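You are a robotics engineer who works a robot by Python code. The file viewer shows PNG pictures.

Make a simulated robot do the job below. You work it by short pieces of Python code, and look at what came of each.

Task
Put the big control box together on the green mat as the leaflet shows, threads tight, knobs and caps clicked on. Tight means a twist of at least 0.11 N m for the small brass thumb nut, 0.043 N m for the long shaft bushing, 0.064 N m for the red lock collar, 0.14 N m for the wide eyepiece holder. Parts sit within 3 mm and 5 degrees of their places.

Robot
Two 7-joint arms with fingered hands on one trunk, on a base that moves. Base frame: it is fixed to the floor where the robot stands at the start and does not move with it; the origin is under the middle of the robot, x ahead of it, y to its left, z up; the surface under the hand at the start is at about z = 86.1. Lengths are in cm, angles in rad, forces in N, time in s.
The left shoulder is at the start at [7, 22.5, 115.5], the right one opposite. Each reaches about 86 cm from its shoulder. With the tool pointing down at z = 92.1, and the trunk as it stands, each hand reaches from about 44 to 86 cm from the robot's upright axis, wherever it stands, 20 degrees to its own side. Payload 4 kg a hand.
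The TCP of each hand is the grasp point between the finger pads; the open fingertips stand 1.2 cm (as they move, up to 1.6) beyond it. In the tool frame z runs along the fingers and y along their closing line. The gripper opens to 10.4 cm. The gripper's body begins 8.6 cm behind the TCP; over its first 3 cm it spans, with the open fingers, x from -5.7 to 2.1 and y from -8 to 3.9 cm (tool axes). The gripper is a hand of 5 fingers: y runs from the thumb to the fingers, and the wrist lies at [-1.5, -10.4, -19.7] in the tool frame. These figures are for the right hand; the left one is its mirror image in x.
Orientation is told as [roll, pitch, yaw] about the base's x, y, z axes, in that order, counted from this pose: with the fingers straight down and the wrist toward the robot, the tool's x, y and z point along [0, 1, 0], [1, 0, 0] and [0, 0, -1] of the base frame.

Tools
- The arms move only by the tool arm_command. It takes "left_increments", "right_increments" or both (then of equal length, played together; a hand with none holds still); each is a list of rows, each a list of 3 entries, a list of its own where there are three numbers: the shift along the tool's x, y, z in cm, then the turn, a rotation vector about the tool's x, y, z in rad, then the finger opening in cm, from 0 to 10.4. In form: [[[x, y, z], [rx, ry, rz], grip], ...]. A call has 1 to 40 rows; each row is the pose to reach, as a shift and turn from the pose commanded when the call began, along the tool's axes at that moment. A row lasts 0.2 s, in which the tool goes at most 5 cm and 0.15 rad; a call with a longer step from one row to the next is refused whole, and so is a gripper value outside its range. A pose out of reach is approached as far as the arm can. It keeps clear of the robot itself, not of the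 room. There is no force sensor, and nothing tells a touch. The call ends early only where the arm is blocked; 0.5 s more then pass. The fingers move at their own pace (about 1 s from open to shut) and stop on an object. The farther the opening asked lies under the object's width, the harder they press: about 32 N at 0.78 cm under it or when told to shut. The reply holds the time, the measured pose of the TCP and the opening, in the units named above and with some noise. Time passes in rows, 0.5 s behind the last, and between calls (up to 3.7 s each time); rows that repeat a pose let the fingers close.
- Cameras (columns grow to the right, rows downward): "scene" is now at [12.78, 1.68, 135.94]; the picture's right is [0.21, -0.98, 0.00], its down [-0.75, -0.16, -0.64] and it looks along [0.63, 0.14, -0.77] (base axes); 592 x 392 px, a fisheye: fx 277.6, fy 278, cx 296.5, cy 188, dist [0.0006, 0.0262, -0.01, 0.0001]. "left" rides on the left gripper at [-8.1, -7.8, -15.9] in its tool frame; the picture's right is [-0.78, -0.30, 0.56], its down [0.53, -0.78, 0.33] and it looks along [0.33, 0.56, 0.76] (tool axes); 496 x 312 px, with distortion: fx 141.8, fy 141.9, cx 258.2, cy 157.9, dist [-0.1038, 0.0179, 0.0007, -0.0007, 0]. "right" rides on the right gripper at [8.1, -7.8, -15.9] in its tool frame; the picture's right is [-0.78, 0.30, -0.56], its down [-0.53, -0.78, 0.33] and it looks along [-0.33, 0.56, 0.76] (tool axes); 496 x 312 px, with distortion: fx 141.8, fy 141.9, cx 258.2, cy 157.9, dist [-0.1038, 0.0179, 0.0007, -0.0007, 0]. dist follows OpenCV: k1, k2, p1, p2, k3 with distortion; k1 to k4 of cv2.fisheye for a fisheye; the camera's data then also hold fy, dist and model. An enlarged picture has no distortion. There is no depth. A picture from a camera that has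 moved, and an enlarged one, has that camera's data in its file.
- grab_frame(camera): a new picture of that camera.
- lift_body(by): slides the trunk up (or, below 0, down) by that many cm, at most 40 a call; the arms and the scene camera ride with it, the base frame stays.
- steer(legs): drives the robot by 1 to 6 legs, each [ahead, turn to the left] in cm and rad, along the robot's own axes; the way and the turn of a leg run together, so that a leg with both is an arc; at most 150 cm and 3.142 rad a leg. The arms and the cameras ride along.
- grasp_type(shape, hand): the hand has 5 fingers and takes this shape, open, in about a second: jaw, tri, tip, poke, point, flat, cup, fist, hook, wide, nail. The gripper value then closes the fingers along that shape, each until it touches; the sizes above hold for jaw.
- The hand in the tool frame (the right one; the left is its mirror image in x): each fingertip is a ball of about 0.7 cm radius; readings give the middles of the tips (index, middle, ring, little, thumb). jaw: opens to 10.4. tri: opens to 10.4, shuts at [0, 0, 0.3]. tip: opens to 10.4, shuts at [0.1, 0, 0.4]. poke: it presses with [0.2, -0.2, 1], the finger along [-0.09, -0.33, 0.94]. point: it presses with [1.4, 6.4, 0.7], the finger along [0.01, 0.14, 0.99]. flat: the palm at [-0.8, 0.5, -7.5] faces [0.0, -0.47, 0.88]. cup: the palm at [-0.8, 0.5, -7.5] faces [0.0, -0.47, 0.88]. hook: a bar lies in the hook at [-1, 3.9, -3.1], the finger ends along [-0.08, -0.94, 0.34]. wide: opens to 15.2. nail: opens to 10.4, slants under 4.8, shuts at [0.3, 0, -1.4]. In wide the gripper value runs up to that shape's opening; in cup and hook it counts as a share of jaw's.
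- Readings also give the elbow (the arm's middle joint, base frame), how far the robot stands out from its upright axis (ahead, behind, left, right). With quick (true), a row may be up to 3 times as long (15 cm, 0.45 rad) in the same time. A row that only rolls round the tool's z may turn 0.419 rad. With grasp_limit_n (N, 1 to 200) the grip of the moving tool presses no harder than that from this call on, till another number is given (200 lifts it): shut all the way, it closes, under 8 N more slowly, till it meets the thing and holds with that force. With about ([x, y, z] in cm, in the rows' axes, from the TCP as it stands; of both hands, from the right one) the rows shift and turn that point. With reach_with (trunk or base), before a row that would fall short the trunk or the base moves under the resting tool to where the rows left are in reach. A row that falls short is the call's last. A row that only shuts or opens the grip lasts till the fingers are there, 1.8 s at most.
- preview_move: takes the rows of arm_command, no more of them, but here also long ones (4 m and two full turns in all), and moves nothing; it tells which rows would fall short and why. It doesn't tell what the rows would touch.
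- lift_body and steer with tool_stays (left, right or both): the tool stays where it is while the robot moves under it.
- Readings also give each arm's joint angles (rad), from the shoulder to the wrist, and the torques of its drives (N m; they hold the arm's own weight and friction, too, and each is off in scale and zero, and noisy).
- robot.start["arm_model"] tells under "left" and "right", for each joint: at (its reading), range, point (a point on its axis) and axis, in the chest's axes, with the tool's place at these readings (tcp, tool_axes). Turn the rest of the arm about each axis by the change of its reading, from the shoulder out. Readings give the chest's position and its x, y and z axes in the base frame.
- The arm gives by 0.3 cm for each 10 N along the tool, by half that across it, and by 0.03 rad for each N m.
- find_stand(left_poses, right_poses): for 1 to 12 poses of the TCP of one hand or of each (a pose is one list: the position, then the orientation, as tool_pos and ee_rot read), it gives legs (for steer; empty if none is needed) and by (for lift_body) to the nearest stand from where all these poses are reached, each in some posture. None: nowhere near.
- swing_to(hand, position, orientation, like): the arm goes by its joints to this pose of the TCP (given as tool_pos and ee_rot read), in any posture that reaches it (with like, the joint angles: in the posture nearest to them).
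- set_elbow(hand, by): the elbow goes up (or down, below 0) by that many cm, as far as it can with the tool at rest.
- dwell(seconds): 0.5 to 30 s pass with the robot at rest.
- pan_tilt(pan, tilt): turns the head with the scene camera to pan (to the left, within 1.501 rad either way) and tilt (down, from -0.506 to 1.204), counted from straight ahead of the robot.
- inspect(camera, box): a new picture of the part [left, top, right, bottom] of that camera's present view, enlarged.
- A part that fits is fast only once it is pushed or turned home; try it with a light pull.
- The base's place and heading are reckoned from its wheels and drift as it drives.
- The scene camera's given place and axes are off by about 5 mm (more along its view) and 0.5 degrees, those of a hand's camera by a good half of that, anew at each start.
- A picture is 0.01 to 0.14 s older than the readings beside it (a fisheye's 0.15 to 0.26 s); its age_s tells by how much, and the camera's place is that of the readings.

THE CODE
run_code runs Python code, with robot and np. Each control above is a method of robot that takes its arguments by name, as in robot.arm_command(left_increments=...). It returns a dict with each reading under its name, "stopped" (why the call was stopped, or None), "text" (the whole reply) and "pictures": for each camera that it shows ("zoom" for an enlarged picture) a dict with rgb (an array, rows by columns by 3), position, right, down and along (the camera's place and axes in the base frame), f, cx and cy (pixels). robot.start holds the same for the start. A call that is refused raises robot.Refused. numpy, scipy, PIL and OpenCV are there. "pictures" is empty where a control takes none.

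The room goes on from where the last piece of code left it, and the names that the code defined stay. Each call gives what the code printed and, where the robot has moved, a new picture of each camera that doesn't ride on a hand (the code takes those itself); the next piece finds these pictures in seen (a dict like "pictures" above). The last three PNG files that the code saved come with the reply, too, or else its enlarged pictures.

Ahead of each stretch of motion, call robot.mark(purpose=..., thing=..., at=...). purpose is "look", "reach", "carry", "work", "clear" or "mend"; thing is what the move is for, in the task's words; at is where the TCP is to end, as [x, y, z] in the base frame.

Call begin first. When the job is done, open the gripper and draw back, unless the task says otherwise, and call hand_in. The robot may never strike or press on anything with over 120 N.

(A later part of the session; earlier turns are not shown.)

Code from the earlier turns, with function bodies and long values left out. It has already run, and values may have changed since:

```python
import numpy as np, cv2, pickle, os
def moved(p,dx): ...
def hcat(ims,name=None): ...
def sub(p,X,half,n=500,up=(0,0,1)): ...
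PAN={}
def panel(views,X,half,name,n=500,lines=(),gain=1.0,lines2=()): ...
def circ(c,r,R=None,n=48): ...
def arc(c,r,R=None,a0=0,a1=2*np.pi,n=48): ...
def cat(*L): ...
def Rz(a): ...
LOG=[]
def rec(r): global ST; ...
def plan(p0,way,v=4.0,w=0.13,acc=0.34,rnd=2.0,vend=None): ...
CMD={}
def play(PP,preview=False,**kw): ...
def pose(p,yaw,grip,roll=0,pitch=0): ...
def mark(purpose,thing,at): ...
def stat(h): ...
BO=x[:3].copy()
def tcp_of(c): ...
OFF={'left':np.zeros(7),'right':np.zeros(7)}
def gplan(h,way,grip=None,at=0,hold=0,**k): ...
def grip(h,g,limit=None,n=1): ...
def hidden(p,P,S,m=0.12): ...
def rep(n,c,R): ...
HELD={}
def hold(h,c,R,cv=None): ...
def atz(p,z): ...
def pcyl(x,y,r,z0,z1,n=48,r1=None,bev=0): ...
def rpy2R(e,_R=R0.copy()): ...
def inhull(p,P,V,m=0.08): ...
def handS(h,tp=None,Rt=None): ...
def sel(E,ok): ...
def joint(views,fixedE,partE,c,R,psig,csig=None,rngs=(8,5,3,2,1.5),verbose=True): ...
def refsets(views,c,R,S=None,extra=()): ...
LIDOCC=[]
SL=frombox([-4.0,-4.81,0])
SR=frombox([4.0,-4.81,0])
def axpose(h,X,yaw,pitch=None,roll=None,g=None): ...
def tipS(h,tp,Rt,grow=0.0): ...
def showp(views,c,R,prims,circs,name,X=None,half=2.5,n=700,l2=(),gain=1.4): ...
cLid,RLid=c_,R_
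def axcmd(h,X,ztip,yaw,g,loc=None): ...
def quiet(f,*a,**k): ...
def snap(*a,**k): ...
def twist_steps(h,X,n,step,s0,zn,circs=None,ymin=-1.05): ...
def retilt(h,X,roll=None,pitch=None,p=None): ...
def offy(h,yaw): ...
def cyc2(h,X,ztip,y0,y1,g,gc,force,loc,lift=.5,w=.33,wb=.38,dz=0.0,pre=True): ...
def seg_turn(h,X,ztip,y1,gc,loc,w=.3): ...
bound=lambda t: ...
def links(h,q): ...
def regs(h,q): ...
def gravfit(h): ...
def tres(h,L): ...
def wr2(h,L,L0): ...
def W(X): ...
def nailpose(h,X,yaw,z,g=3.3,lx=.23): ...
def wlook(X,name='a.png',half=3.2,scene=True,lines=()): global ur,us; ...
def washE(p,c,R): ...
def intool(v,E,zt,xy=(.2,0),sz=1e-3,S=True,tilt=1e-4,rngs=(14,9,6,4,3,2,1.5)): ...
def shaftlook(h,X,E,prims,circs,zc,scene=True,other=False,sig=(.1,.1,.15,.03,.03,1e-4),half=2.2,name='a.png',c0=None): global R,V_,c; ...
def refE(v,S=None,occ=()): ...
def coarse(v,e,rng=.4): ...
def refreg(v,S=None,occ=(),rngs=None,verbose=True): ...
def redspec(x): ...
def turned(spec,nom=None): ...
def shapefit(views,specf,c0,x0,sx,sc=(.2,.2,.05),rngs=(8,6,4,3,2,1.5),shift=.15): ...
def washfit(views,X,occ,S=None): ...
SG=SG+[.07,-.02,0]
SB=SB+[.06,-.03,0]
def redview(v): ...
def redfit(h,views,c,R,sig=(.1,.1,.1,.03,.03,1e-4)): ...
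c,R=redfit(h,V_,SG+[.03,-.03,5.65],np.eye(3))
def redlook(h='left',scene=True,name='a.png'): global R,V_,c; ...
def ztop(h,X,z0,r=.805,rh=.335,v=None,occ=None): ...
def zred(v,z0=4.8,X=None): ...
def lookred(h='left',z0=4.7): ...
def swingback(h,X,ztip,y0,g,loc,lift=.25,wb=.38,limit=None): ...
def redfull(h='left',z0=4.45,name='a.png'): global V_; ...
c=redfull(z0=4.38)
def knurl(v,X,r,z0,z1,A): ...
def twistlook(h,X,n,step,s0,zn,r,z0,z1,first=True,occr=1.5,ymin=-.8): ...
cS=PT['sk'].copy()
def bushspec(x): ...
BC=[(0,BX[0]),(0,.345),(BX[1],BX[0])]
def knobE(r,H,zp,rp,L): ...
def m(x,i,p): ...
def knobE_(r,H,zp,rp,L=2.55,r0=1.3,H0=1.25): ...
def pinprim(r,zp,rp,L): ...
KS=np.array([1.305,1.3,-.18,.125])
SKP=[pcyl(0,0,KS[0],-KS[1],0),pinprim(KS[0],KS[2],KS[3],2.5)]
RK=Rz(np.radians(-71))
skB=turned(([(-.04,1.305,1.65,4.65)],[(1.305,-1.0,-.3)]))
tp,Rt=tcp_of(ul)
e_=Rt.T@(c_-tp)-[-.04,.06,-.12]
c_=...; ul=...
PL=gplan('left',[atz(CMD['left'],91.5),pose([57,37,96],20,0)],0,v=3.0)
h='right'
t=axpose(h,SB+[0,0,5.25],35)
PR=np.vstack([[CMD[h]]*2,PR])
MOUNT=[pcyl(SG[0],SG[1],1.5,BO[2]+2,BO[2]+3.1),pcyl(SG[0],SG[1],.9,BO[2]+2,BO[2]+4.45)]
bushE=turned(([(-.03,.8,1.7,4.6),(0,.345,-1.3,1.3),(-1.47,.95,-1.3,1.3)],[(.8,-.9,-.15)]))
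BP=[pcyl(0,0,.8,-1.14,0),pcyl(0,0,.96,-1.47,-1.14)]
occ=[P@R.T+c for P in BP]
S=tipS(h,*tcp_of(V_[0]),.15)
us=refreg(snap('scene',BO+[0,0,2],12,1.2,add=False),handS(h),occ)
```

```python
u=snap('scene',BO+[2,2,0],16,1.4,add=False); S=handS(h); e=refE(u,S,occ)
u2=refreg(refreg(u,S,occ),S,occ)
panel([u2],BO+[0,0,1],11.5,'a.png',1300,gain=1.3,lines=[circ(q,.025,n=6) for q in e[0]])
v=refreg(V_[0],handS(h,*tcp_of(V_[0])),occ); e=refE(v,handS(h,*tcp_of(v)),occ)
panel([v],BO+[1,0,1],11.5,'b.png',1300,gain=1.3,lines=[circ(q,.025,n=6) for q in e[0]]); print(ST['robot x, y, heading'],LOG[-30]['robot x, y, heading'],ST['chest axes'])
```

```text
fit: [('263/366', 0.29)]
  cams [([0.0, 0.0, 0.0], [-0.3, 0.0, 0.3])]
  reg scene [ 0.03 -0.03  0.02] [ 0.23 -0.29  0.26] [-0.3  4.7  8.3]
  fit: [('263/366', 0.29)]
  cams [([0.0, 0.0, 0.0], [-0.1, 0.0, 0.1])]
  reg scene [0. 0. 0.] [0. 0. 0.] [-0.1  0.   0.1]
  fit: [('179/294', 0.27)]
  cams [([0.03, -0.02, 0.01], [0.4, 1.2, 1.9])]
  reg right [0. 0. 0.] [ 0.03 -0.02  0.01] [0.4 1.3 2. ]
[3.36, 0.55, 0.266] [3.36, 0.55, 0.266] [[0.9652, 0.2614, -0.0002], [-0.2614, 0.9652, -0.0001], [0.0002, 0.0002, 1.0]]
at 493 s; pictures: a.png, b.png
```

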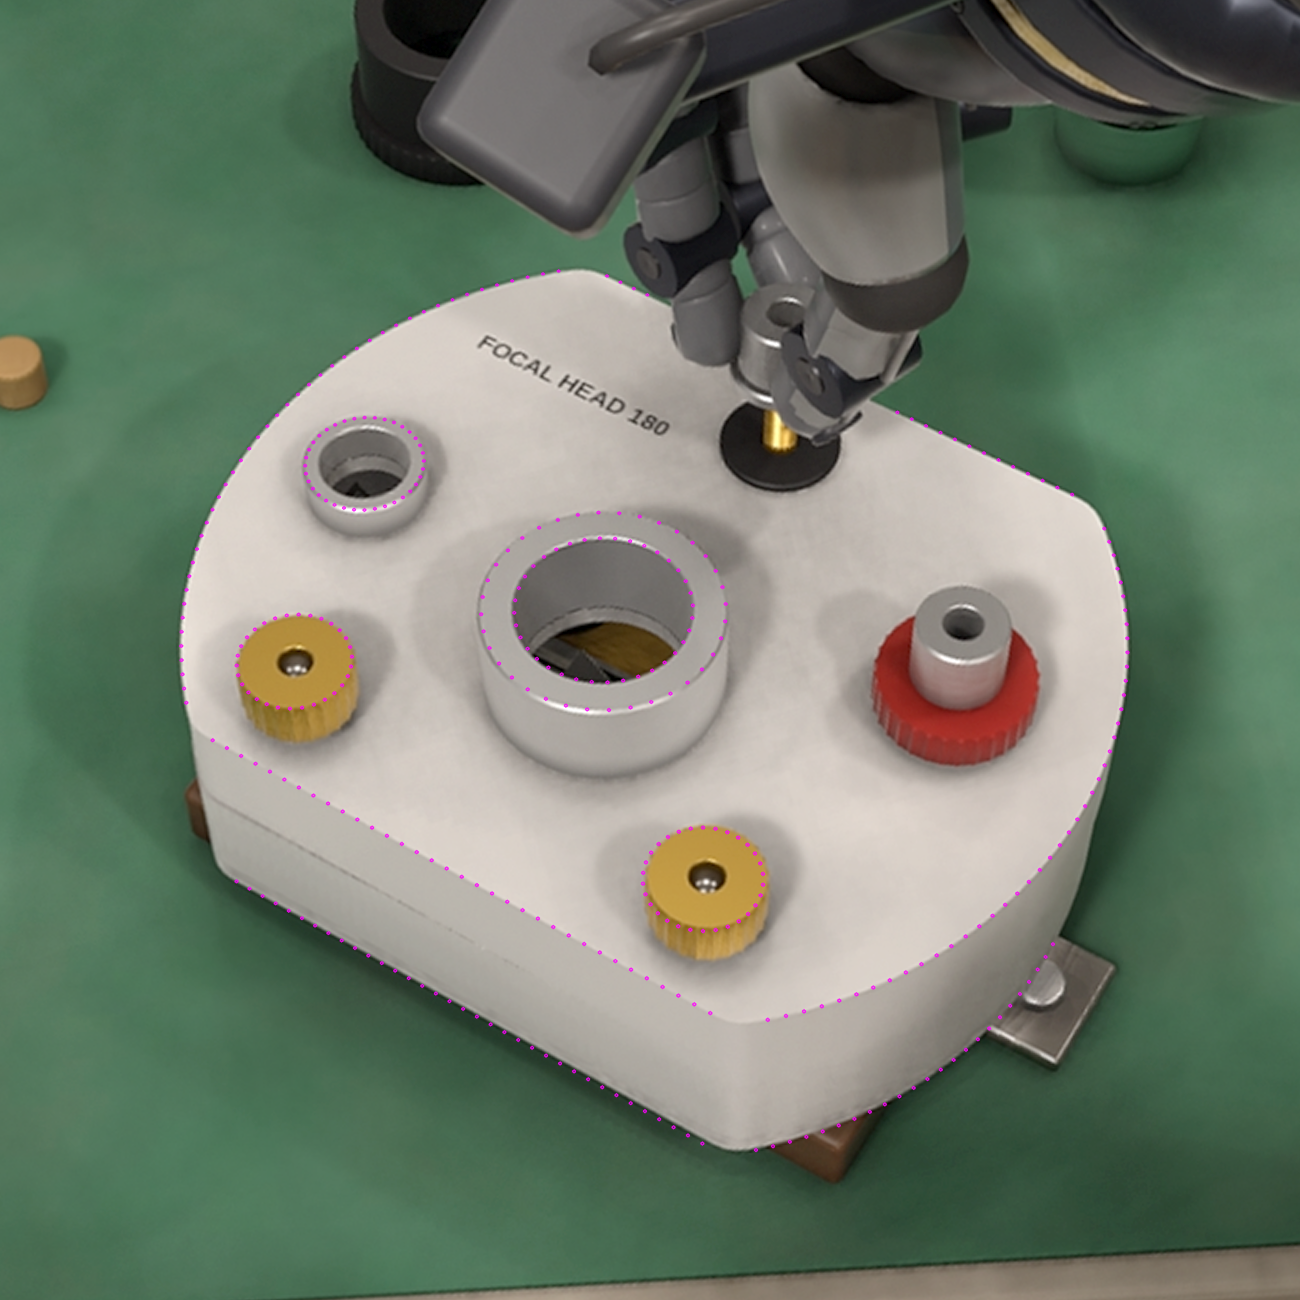

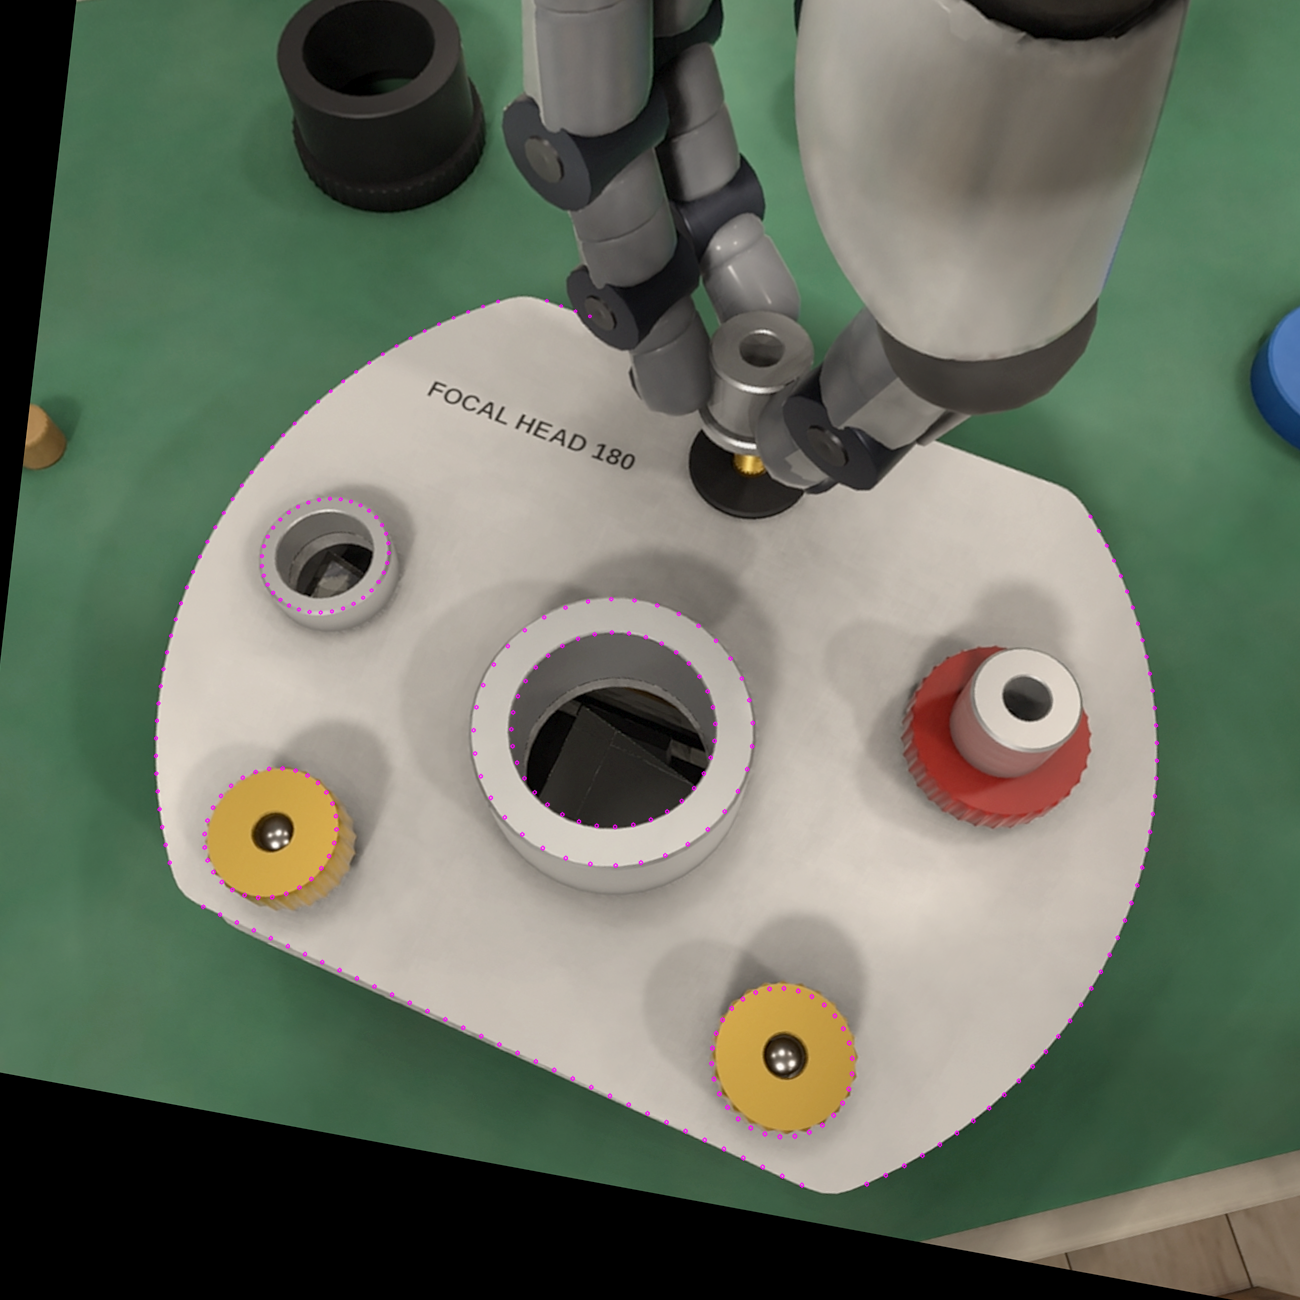

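```python
def relid2(views,h,occ=()):
    global cLid,RLid
    S=handS(h); c_,R_=cLid,RLid
    for it in range(2):
        F,Pp=refsets(views,c_,R_,S)
        for i,p in enumerate(views):
            F[i]=cat(F[i],*[arc(X+[0,0,3.45],.97,None,n=30) for X in (SL,SR)]); F[i]=sel(F[i],~hidden(p,F[i][0],S))
            for V in LIDOCC+MOUNT+list(occ): Pp[i]=sel(Pp[i],~inhull(p,Pp[i][0]@R_.T+c_,V))
        c_,R_,views=joint(views,F,Pp,c_,R_,(.15,.15,.05,.005,.005,.02),csig=[np.r_[[.08]*3,[.0008]*3] if v['cam']!='scene' else np.r_[[.05]*3,[.0004]*3] for v in views],rngs=(6,4,3,2,1.5))
        rep('lid',c_,R_)
    return c_,R_,views
v0=snap(h,BO+[1,0,1],11.5,1.2,add=False); u0=snap('scene',BO+[2,2,0],20,1.4,add=False)
v0=moved(v0,np.r_[coarse(v0,refE(v0,handS(h),occ)),0,0,0]); u0=moved(u0,np.r_[coarse(u0,refE(u0,handS(h),occ)),0,0,0])
c_,R_,VV=relid2([v0,u0],h,occ); rep('old',cLid,RLid)
```

```text
fit: [('204/294', 0.29), ('304/366', 0.18)]
  cams [([-0.01, 0.03, 0.07], [0.2, 2.9, -0.5]), ([0.05, 0.0, -0.01], [0.0, 0.9, 0.6])]
lid box pos [0.05 0.04 0.01] yaw -0.76 lean (u,v) deg [-0.01 -0.02]
  fit: [('205/294', 0.28), ('302/366', 0.18)]
  cams [([0.0, -0.0, 0.0], [0.0, 0.2, -0.1]), ([0.01, -0.0, 0.0], [0.0, 0.1, 0.1])]
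lid box pos [0.05 0.04 0.01] yaw -0.76 lean (u,v) deg [-0.02 -0.01]
old box pos [0.04 0.08 0.01] yaw -0.08 lean (u,v) deg [-0.07  0.09]
at 493 s; pictures: 5895_zoom.png, 5896_zoom.png, 5897_zoom.png
```

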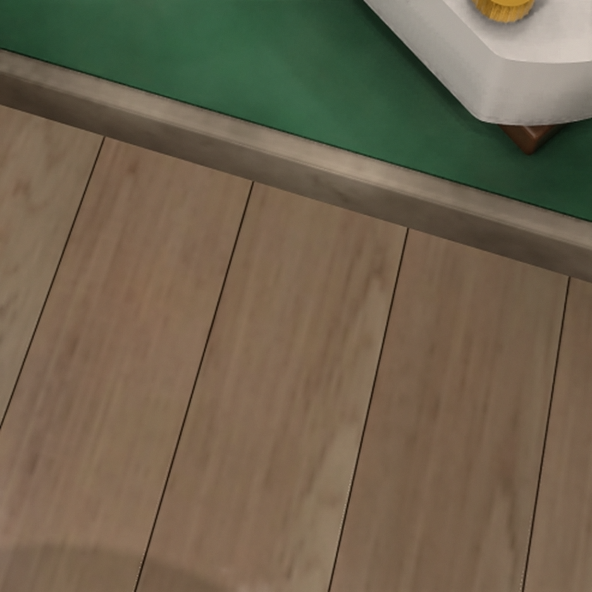

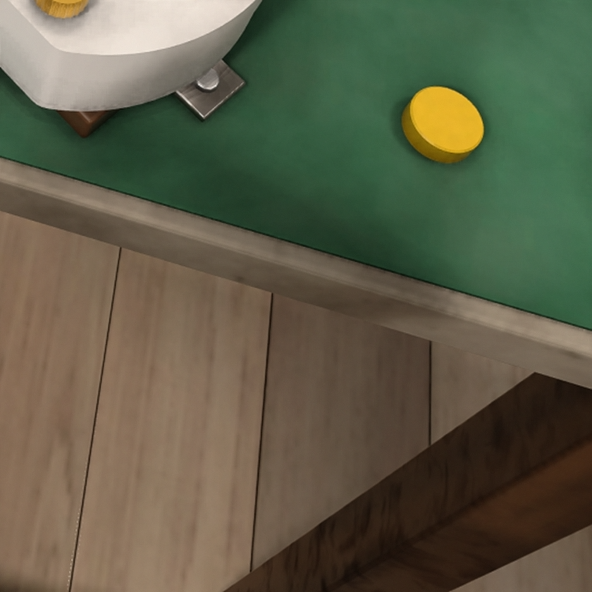

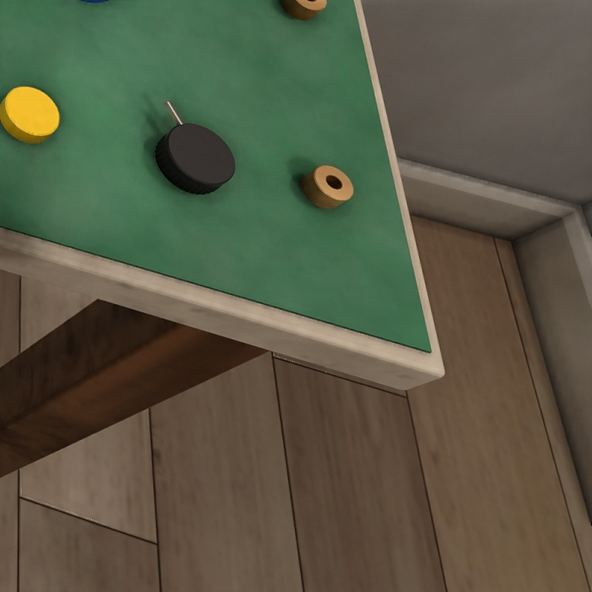

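```python
cLid,RLid=c_,R_
shaftlook(h,SB,bushE,BP,BC,4.0,scene=False,half=2.3,sig=(.1,.1,.001,.03,.03,1e-4)); print('bottom',c+R@[0,0,-1.48]-SB)
occ=[P@R.T+c for P in BP]; S=tipS(h,*tcp_of(V_[0]),.15)
us=refreg(snap('scene',BO+[0,0,2],12,1.2,add=False),handS(h),occ)
for v in (V_[0],us): print(v['cam'],washfit([v],SB,occ,S).round(3))
showp([V_[0],us],c,R,BP,BC,'a.png',SB+[0,0,4],2.3,n=900,l2=[circ(SB+[0,0,2.01],1.085),circ(SB+[0,0,2.125],.29)],gain=1.6)
PAN['q']=([sub(v,SB+[0,0,4],2.3,900) for v in (V_[0],us)],904)
```

```text
fit: [('206/293', 0.31)]
  cams [([0.0, 0.0, 0.0], [-0.1, 0.1, -0.4])]
  reg right [ 0.11 -0.15  0.06] [ 0.12 -0.14  0.13] [-0.1  1.4 -0.5]
right seen-cmd [ 0.28 -0.1   0.07] [ 0.16 -0.11 -0.23]  raw-cmd [ 0.18  0.05 -0.04] [ 0.12 -0.18 -0.19]
pred [-0.03  4.54  5.35]
  fit: [('21/24', 0.19)]
fit box pos [-0.06  4.5   5.35] yaw -94.84 lean (u,v) deg [-2.24  4.45]
off axis [0.06 0.04 5.35]
bottom [-0.07  0.04  3.88]
  fit: [('319/366', 0.2)]
  cams [([0.0, -0.01, 0.0], [0.2, 0.1, -0.1])]
  reg scene [ 0.03 -0.09  0.02] [ 0.09 -0.06  0.13] [ 0.3  1.9 -1.4]
  fit: [('32/33', 0.1)]
right [-0.01 -0.02]
  fit: [('39/39', 0.07)]
scene [-0.02 -0.03]
at 493 s; pictures: a.png
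```

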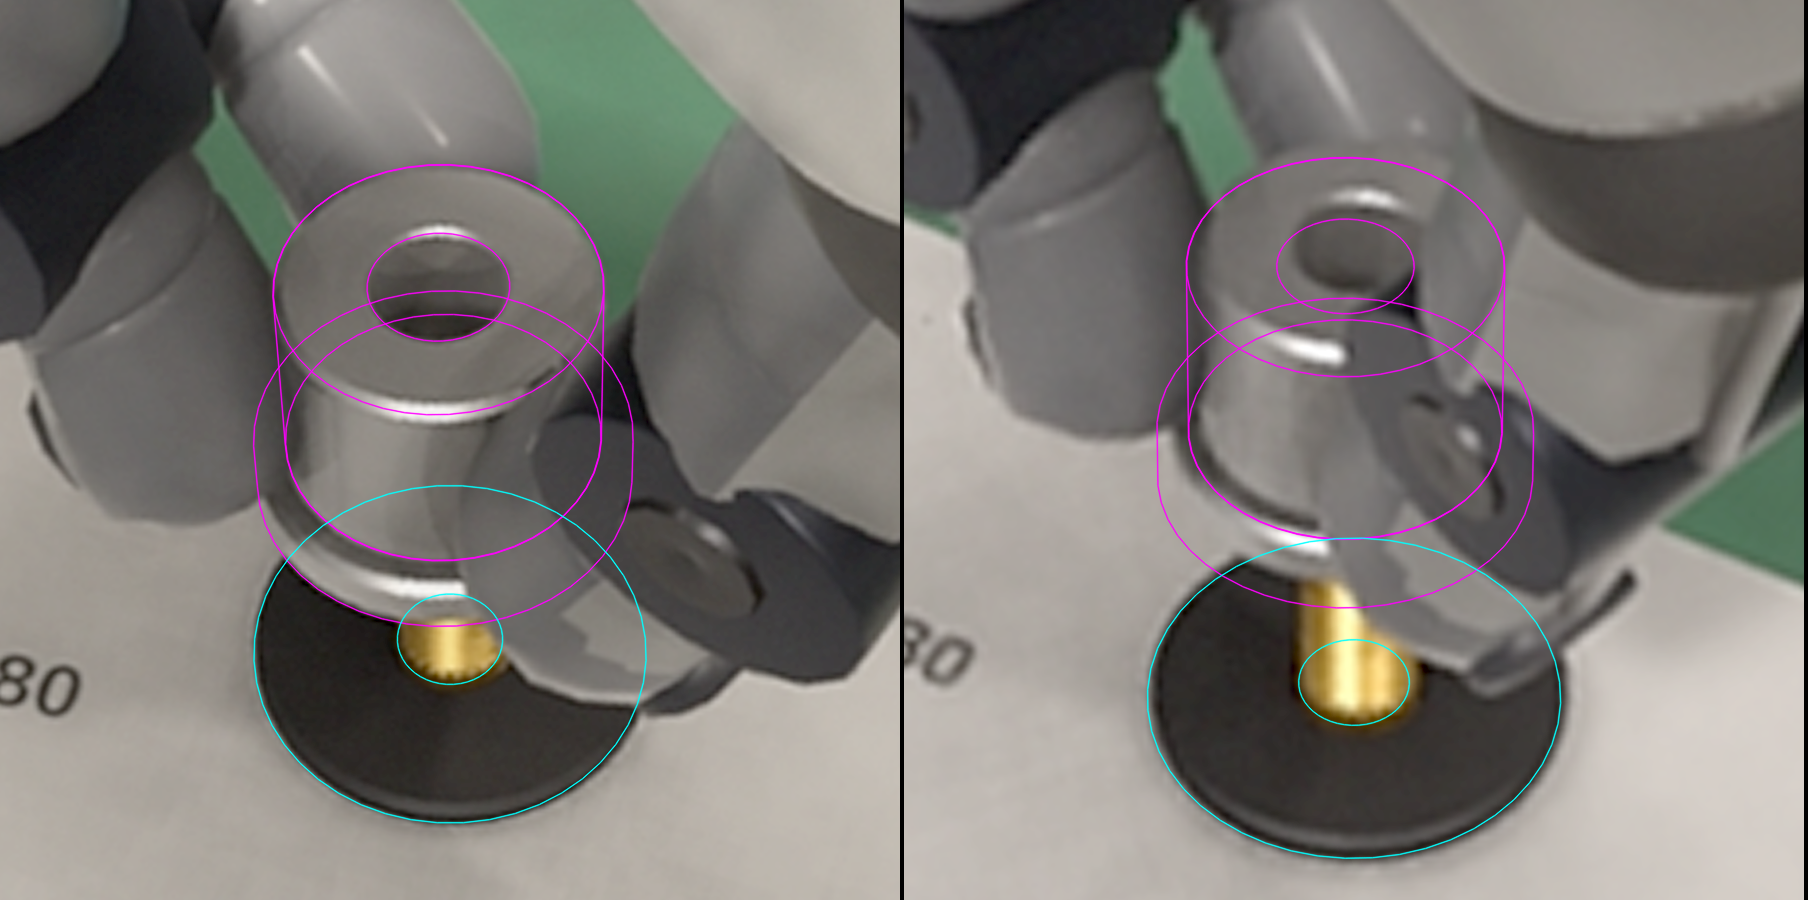

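```python
hold(h,c,R,V_[0]); print(HELD[h][0]); SB=SB+[-.01,-.015,0]
t=CMD[h].copy(); t[:3]+=[.06,-.06,-.42]; play({h:np.array([t,t])}); sR0=dict(ST)
shaftlook(h,SB,bushE,BP,BC,4.0,scene=False,half=2.3,sig=(.1,.1,.001,.02,.02,1e-4)); print('bottom',c+R@[0,0,-1.48]-SB)
occ=[P@R.T+c for P in BP]; us=refreg(snap('scene',BO+[0,0,2],12,1.2,add=False),handS(h),occ)
showp([V_[0],us],c,R,BP,BC,'a.png',SB+[0,0,3.7],2.0,n=900,l2=[circ(SB+[0,0,2.01],1.085),circ(SB+[0,0,2.125],.29)],gain=1.6)
```

```text
[-0.    0.19 -0.12]
  fit: [('217/295', 0.31)]
  cams [([-0.01, 0.02, -0.0], [-0.9, -0.3, 0.1])]
  reg right [ 0.02 -0.06  0.01] [ 0.01 -0.03 -0.01] [-1.  -0.3  0.1]
right seen-cmd [ 0.24 -0.29  0.05] [ 0.06 -0.09 -0.16]  raw-cmd [ 0.22 -0.24  0.05] [ 0.11 -0.11 -0.17]
pred [0.15 4.62 4.91]
  fit: [('21/26', 0.2)]
fit box pos [0.17 4.6  4.91] yaw -94.72 lean (u,v) deg [-1.56  4.49]
off axis [ 0.06 -0.2   4.91]
bottom [-0.06 -0.19  3.43]
  fit: [('307/365', 0.19)]
  cams [([0.01, -0.0, 0.0], [0.1, 0.1, -0.1])]
  reg scene [ 0.03 -0.09  0.02] [ 0.07 -0.06  0.12] [ 0.2  1.6 -1.2]
at 494 s; pictures: scene, a.png
```

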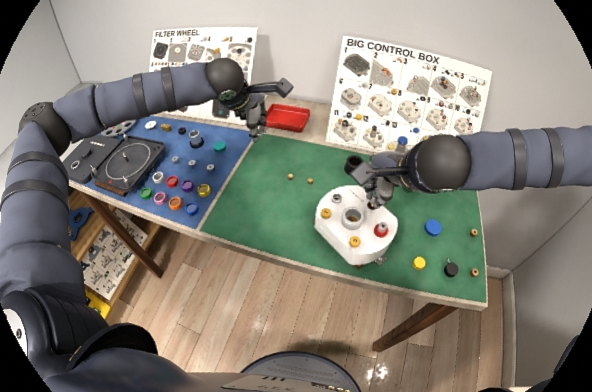

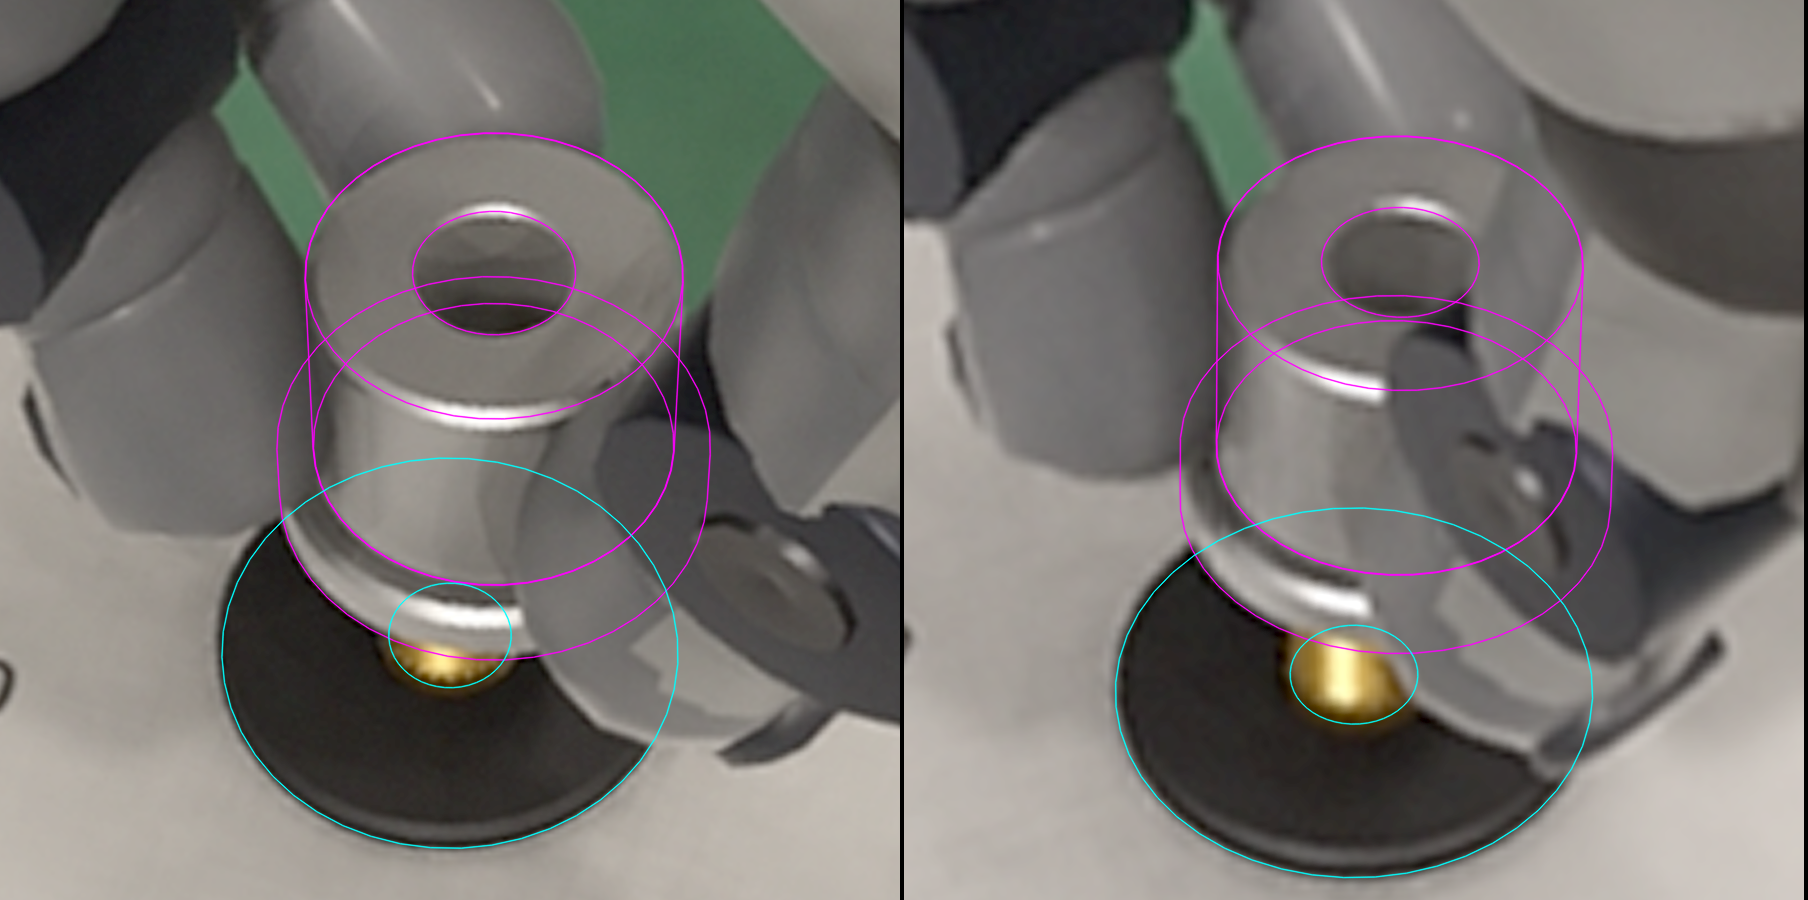

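```python
hold(h,c,R,V_[0]); t=CMD[h].copy(); t[:3]+=[.04,.17,0]; play({h:np.array([t])})
def bushlook(scene=False,sz=.001):
    global us
    quiet(shaftlook,h,SB,bushE,BP,BC,3.5,scene=False,half=2.0,sig=(.1,.1,sz,.025,.025,1e-4)); print('off',OFF[h][:3].round(2),'top',(c-SB).round(2),'bottom',(c+R@[0,0,-1.48]-SB).round(2))
    V=[V_[0]]
    if scene: V.append(refreg(snap('scene',BO+[0,0,2],12,1.2,add=False),handS(h),[P@R.T+c for P in BP],verbose=False))
    showp(V,c,R,BP,BC,'a.png',SB+[0,0,3.4],2.0,n=800,l2=[circ(SB+[0,0,2.01],1.085),circ(SB+[0,0,2.125],.29)],gain=1.6)
bushlook()
```

```text
off [ 0.27 -0.24  0.  ] top [0.14 0.01 4.86] bottom [0.02 0.02 3.39]
at 495 s; pictures: scene, a.png
```

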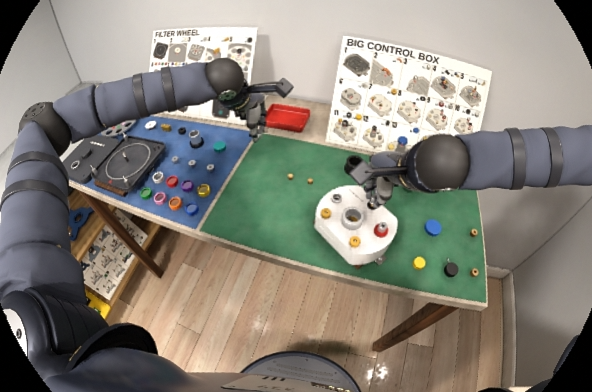

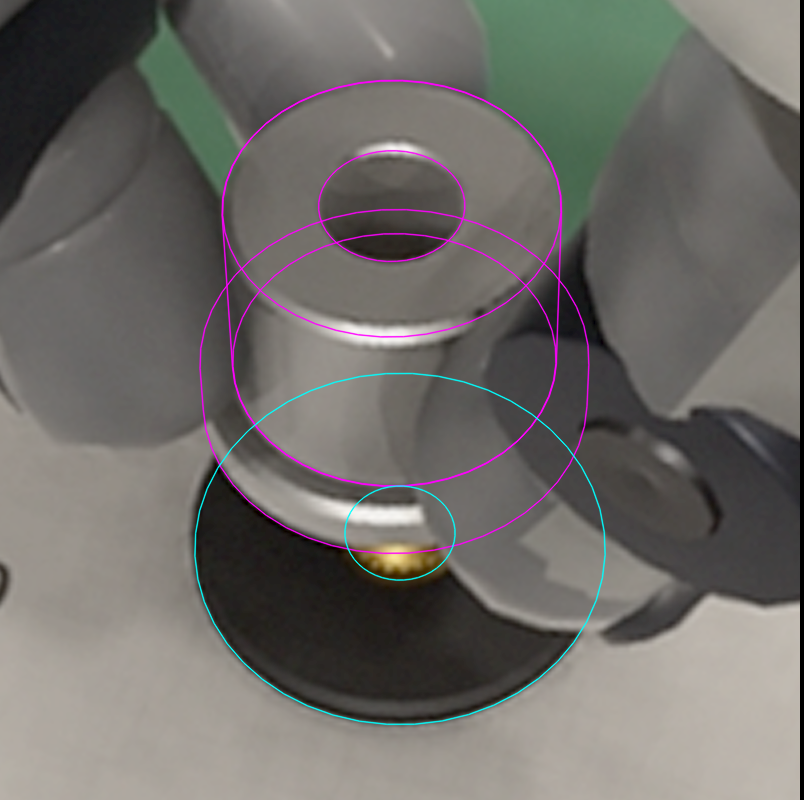

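```python
hold(h,c,R,V_[0]); t=CMD[h].copy(); sR0=dict(ST)
rows=[t+np.r_[dx,0,-dz,0,0,0,0] for dx,dz in ((-.02,.15),(-.05,.4),(-.1,.65),(-.12,.88),(-.12,.88))]
play({h:np.array(rows)}); stat(h); wr2(h,ST,sR0); bushlook(True,.05)
```

```text
right t 495.7 pos [51.28, 6.13, 94.09] rot [0.0, -0.006, 0.608] gap 0.81 | cmd [51.16  6.24 93.98] [ 0.  0. 35.] 0.0
   q [2.033, 0.588, -2.142, 2.171, -2.138, 0.927, -1.656] tips [[0.91, 0.97, 0.4], [-0.89, 1.1, 0.48], [-2.52, -0.4, -6.62], [-3.71, -0.69, -7.07], [0.06, -1.27, 0.31]] chest [2.95, 0.3, 115.31]
  F tool [ 0.8 -0.7  2.6] Mz -0.029 +- 0.064 res [ 0.3 -0.1  0.2 -1.   0.7 -0.1 -0.3]
off [ 0.31 -0.2   0.14] top [0.01 0.   4.08] bottom [-0.01  0.01  2.6 ]
at 496 s; pictures: scene, a.png
```

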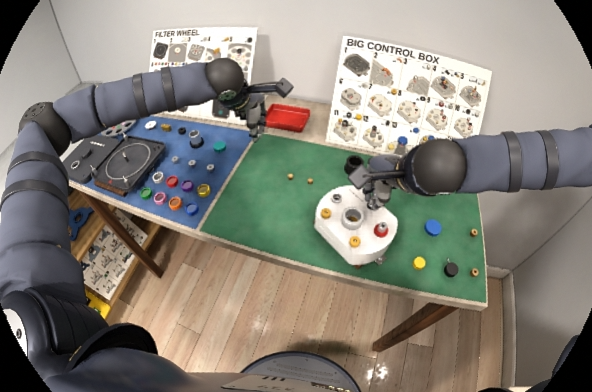

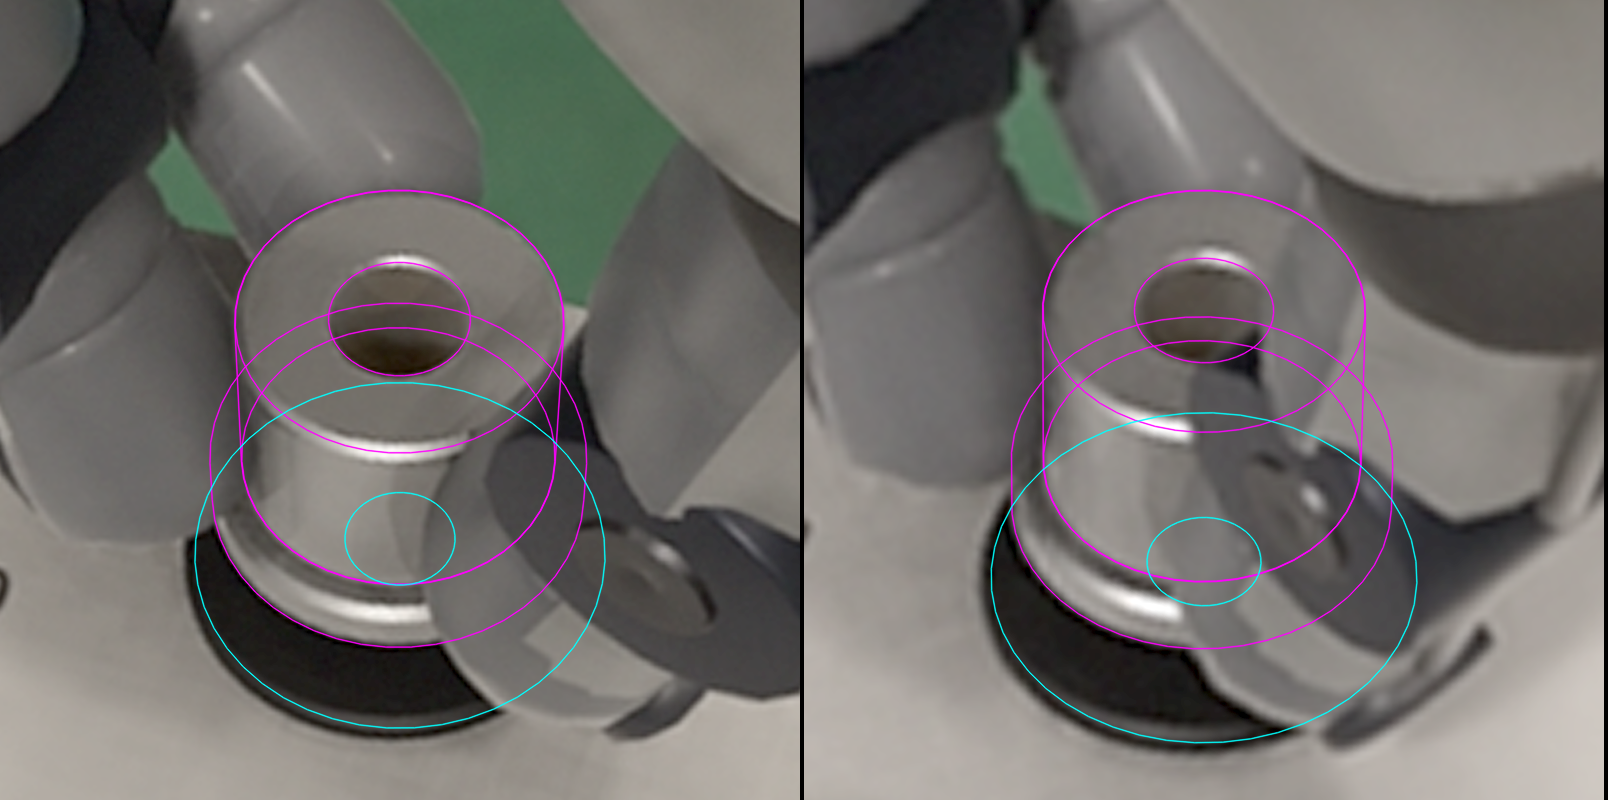

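```python
def offy(h,yaw):
    if h=='left': return np.array([np.interp(yaw,[-190,-110,-30,70],[.19,.15,.08,.2]),np.interp(yaw,[-190,-110,0,70],[-.2,-.15,-.22,-.3]),0])
    return np.array([np.interp(yaw,[-200,-85,-45,35],[.12,.08,.13,.29]),np.interp(yaw,[-200,-85,-45,35],[-.05,-.05,-.14,-.21]),0])
tp,Rt=tcp_of(V_[0]); print(Rt.T@(c-tp)); hold(h,c,R,V_[0])
LOCB=np.array([.03,.12,0]); p0=CMD[h].copy()
Y=np.degrees(plan(np.r_[0,0,0,0,0,np.radians(35),0],[np.r_[0,0,0,0,0,np.radians(-195),0]],w=.25,acc=.4)[:,5])
rows=np.array([axcmd(h,SB,0,y,0,LOCB) for y in Y]); rows[:,2]=p0[2]-.08*np.linspace(0,1,len(Y))
d=p0[:2]-axcmd(h,SB,0,35,0,LOCB)[:2]; print(d); rows[:,:2]+=d*np.clip(1-np.arange(len(Y))/7,0,1)[:,None]
print(len(rows),play({h:rows},preview=True)); print(ST["right joints allow a turn about the tool's z of"] if "right joints allow a turn about the tool's z of" in ST else [k for k in ST if 'allow' in k])
```

```text
[-0.02  0.09 -0.07]
[-0.02  0.05]
18 every row is in reach
right fingertips at the last pose, as now bent (base frame): [[50.5, 5.5, 93.5], [50.7, 7.3, 93.5], [52.6, 8.4, 100.5], [53.1, 9.5, 101.0], [52.8, 5.7, 93.6]]
[5.411, -0.524]
at 496 s; pictures: scene
```

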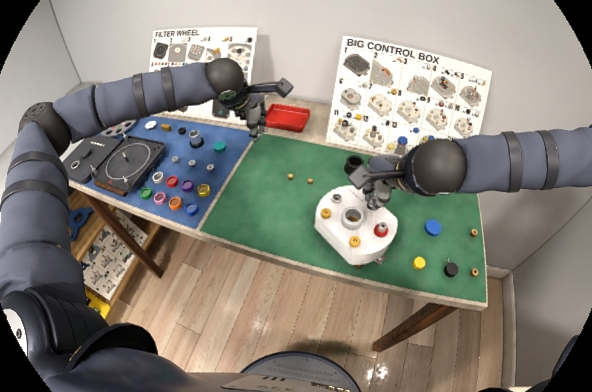

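```python
PL=gplan('left',[pose([57,42,96],22,0)],0,v=2.0); mark('work','long shaft bushing',rows[-1,:3]); play({h:rows,'left':PL},quick=True); stat(h)
def lookbush(z0):
    v=snap(h,BO+[1.5,-1.5,2],11,1.2,add=False); S=handS(h,*tcp_of(v)); v=refreg(v,S,[pcyl(SB[0],SB[1],1.2,SB[2]+2,SB[2]+z0)],verbose=False)
    z,v=ztop(h,SB,z0,.8,.345,v=v); return z,v
z_,v=lookbush(4.03); panel([v],SB+[0,0,3.3],2.4,'a.png',700,gain=1.5,lines=[circ(SB+[0,0,z_],.8),circ(SB+[0,0,z_],.345)],lines2=[circ(SB+[0,0,2.01],1.085)]);
```

```text
right t 500.5 pos [51.39, 6.09, 93.97] rot [0.004, -0.001, 2.875] gap 0.92 | cmd [51.55  6.12 93.9 ] [   0.    0. -195.] 0.0
   q [1.782, 0.387, -1.974, 1.353, -0.658, 1.452, 1.293] tips [[0.89, 1.02, 0.45], [-0.9, 1.24, 0.42], [-2.52, -0.4, -6.62], [-3.71, -0.69, -7.07], [0.11, -1.11, 0.29]] chest [2.95, 0.36, 115.5]
  height 4.090 side -0.00 off [ 0.16 -0.02  0.14] in tool [ 0.07  0.15 -0.17]
at 501 s; pictures: scene, a.png
```

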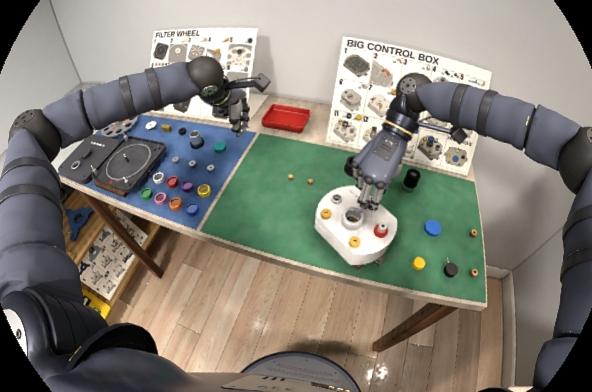

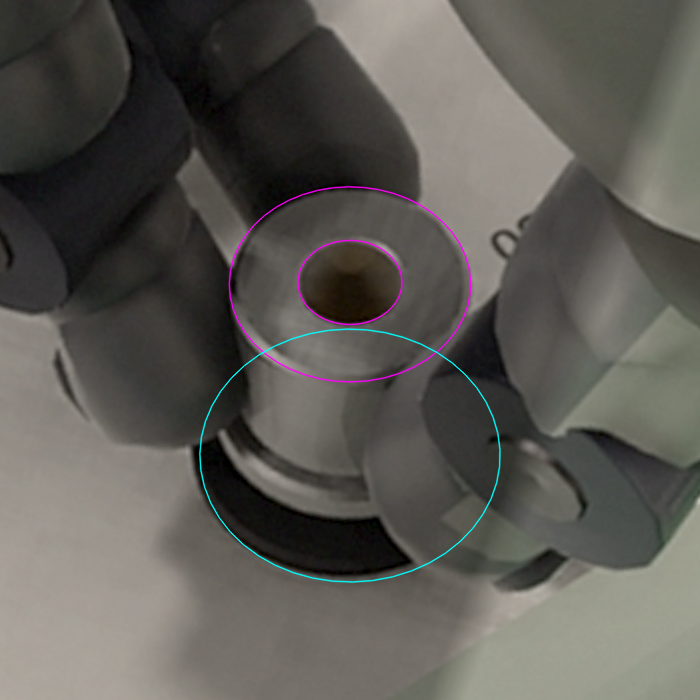

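```python
LOCB=np.array([.04,.13,0]); zt=4.03
for i in range(2):
    t=cyc2(h,SB,zt-.52,42,-200,2.1,.65,10,LOCB,lift=.25,dz=-.12); z_,v=lookbush(z_-.06); zt=z_-.05
    if t[[0,1,4],2].min()<.1 or t[4,1]>-.9: break
panel([v],SB+[0,0,3.3],2.4,'a.png',700,gain=1.5,lines=[circ(SB+[0,0,z_],.8),circ(SB+[0,0,z_],.345)],lines2=[circ(SB+[0,0,2.01],1.085)]);
```

```text
t 507.1 tq [-0.36, 0.46, 0.14, 0.19] tips [[0.89, 1.02, 0.45], [-0.9, 1.24, 0.42], [-0.09, -1.2, 0.19]]
  height 4.003 side 0.01 off [ 0.18 -0.07  0.06] in tool [ 0.05  0.2  -0.14]
  t 514.0 tq [-0.08, 0.47, -0.37, -0.01] tips [[0.9, 0.97, 0.45], [-0.9, 1.31, 0.39], [0.04, -1.2, 0.25]]
  height 3.990 side -0.05 off [ 0.11 -0.07 -0.02] in tool [ 0.02  0.13 -0.29]
at 514 s; pictures: scene, a.png
```

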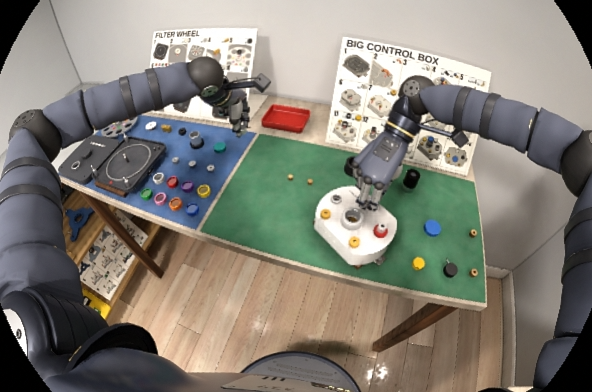

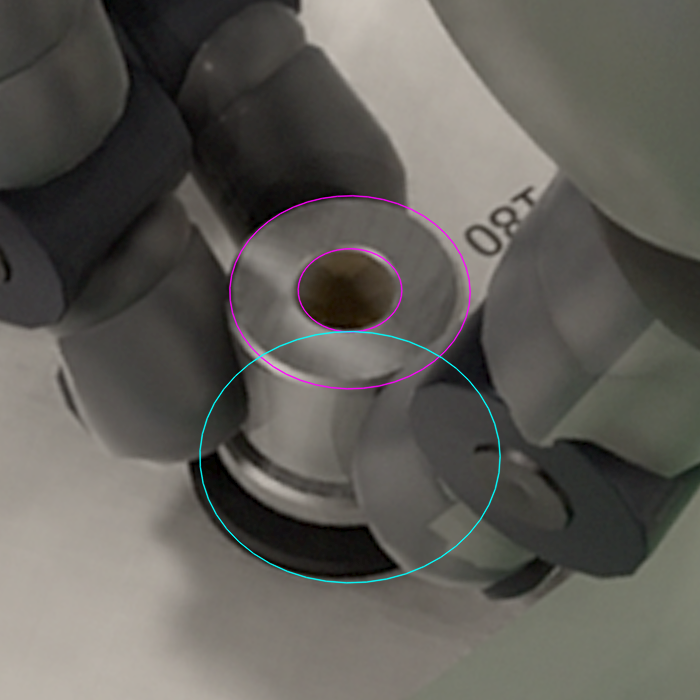

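```python
VB=[v]; zt=3.93
for i in range(2):
    t=cyc2(h,SB,zt-.48,42,-200,2.1,.65,10,LOCB,lift=.25,dz=-.1); z_,v=lookbush(z_-.06); zt=zt-.06; VB.append(v)
    if t[[0,1,4],2].min()<.1 or t[4,1]>-.9: break
hcat([panel([v],SB+[0,0,3.0],1.8,None,620,gain=1.5,lines=[circ(SB+[0,0,3.9],.345),circ(SB+[0,0,3.9-1.47],.95)],lines2=[circ(SB+[0,0,2.01],1.085)]) for v in VB],'a.png')
```

```text
t 520.9 tq [-0.14, 0.18, -0.15, 0.12] tips [[0.79, 0.96, 0.47], [-0.97, 1.19, 0.38], [0.04, -1.2, 0.25]]
  height 3.905 side -0.03 off [ 0.15 -0.07  0.01] in tool [ 0.04  0.17 -0.14]
  t 527.7 tq [0.16, 0.45, 0.05, 0.09] tips [[0.91, 1.17, 0.39], [-0.94, 1.3, 0.4], [0.01, -1.05, 0.2]]
  height 3.855 side -0.09 off [ 0.21 -0.06 -0.07] in tool [ 0.06  0.22 -0.22]
at 528 s; pictures: scene, a.png
```

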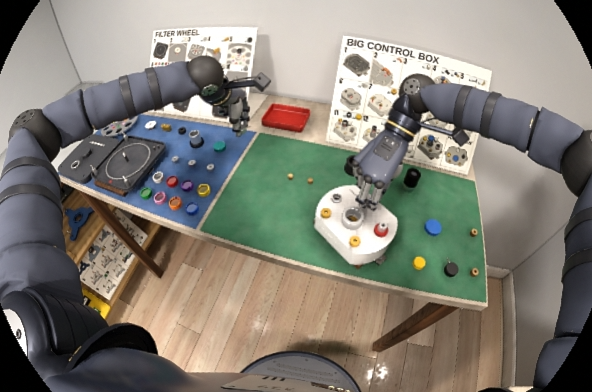

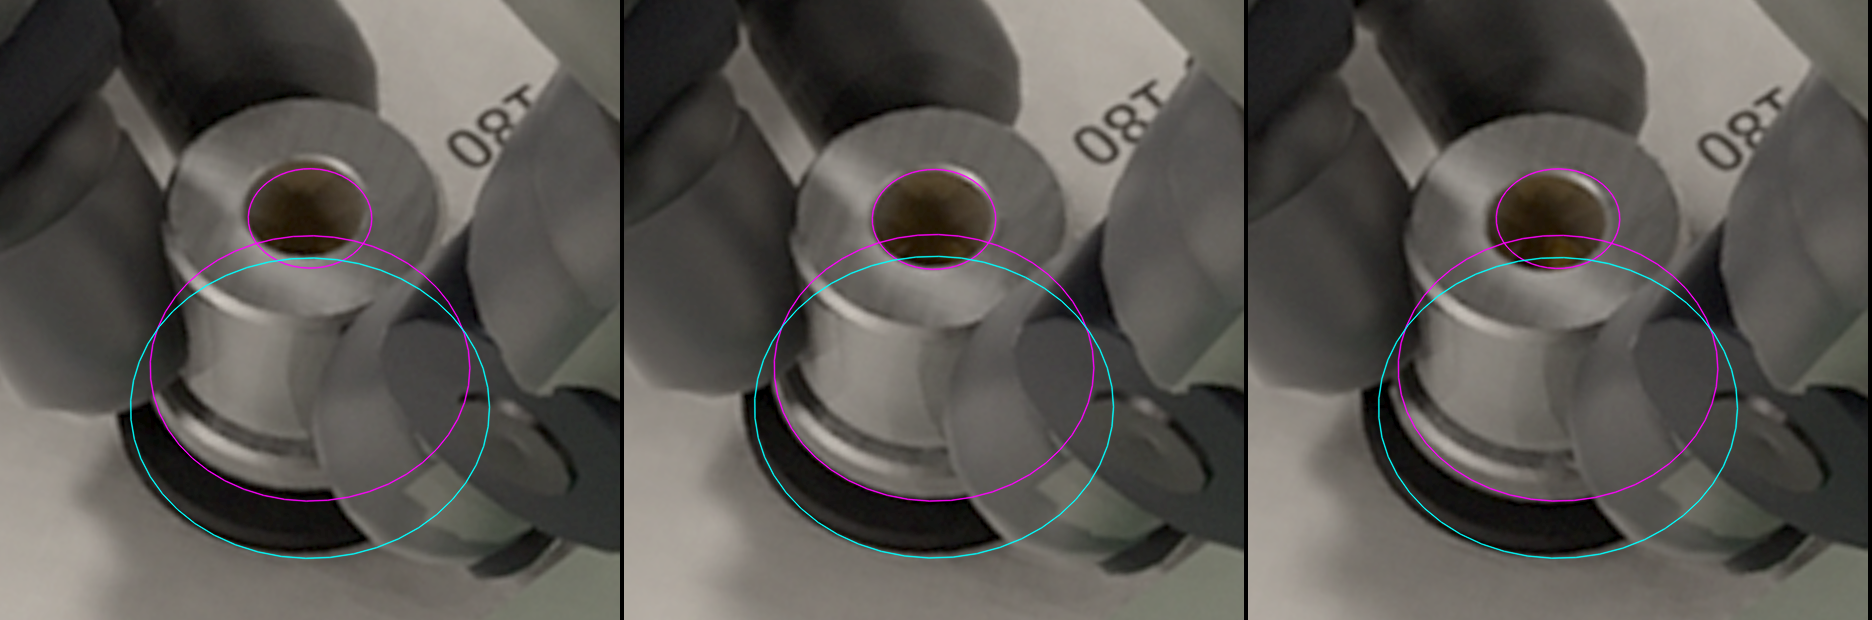

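```python
t=cyc2(h,SB,3.80-.48,42,-200,2.1,.65,10,LOCB,lift=.25,dz=-.08); z_,v=lookbush(z_-.05); VB.append(v)
hcat([panel([v],SB+[0,0,3.0],1.8,None,620,gain=1.5,lines=[circ(SB+[0,0,3.8],.345),circ(SB+[0,0,3.8-1.47],.95)],lines2=[circ(SB+[0,0,2.01],1.085)]) for v in VB[-3:]],'a.png')
```

```text
t 534.6 tq [-0.12, 0.31, -0.19, 0.13] tips [[0.88, 1.05, 0.34], [-0.88, 1.27, 0.5], [-0.06, -1.18, 0.26]]
  height 3.713 side -0.02 off [ 0.16 -0.09 -0.01] in tool [ 0.02  0.18 -0.07]
at 535 s; pictures: scene, a.png
```

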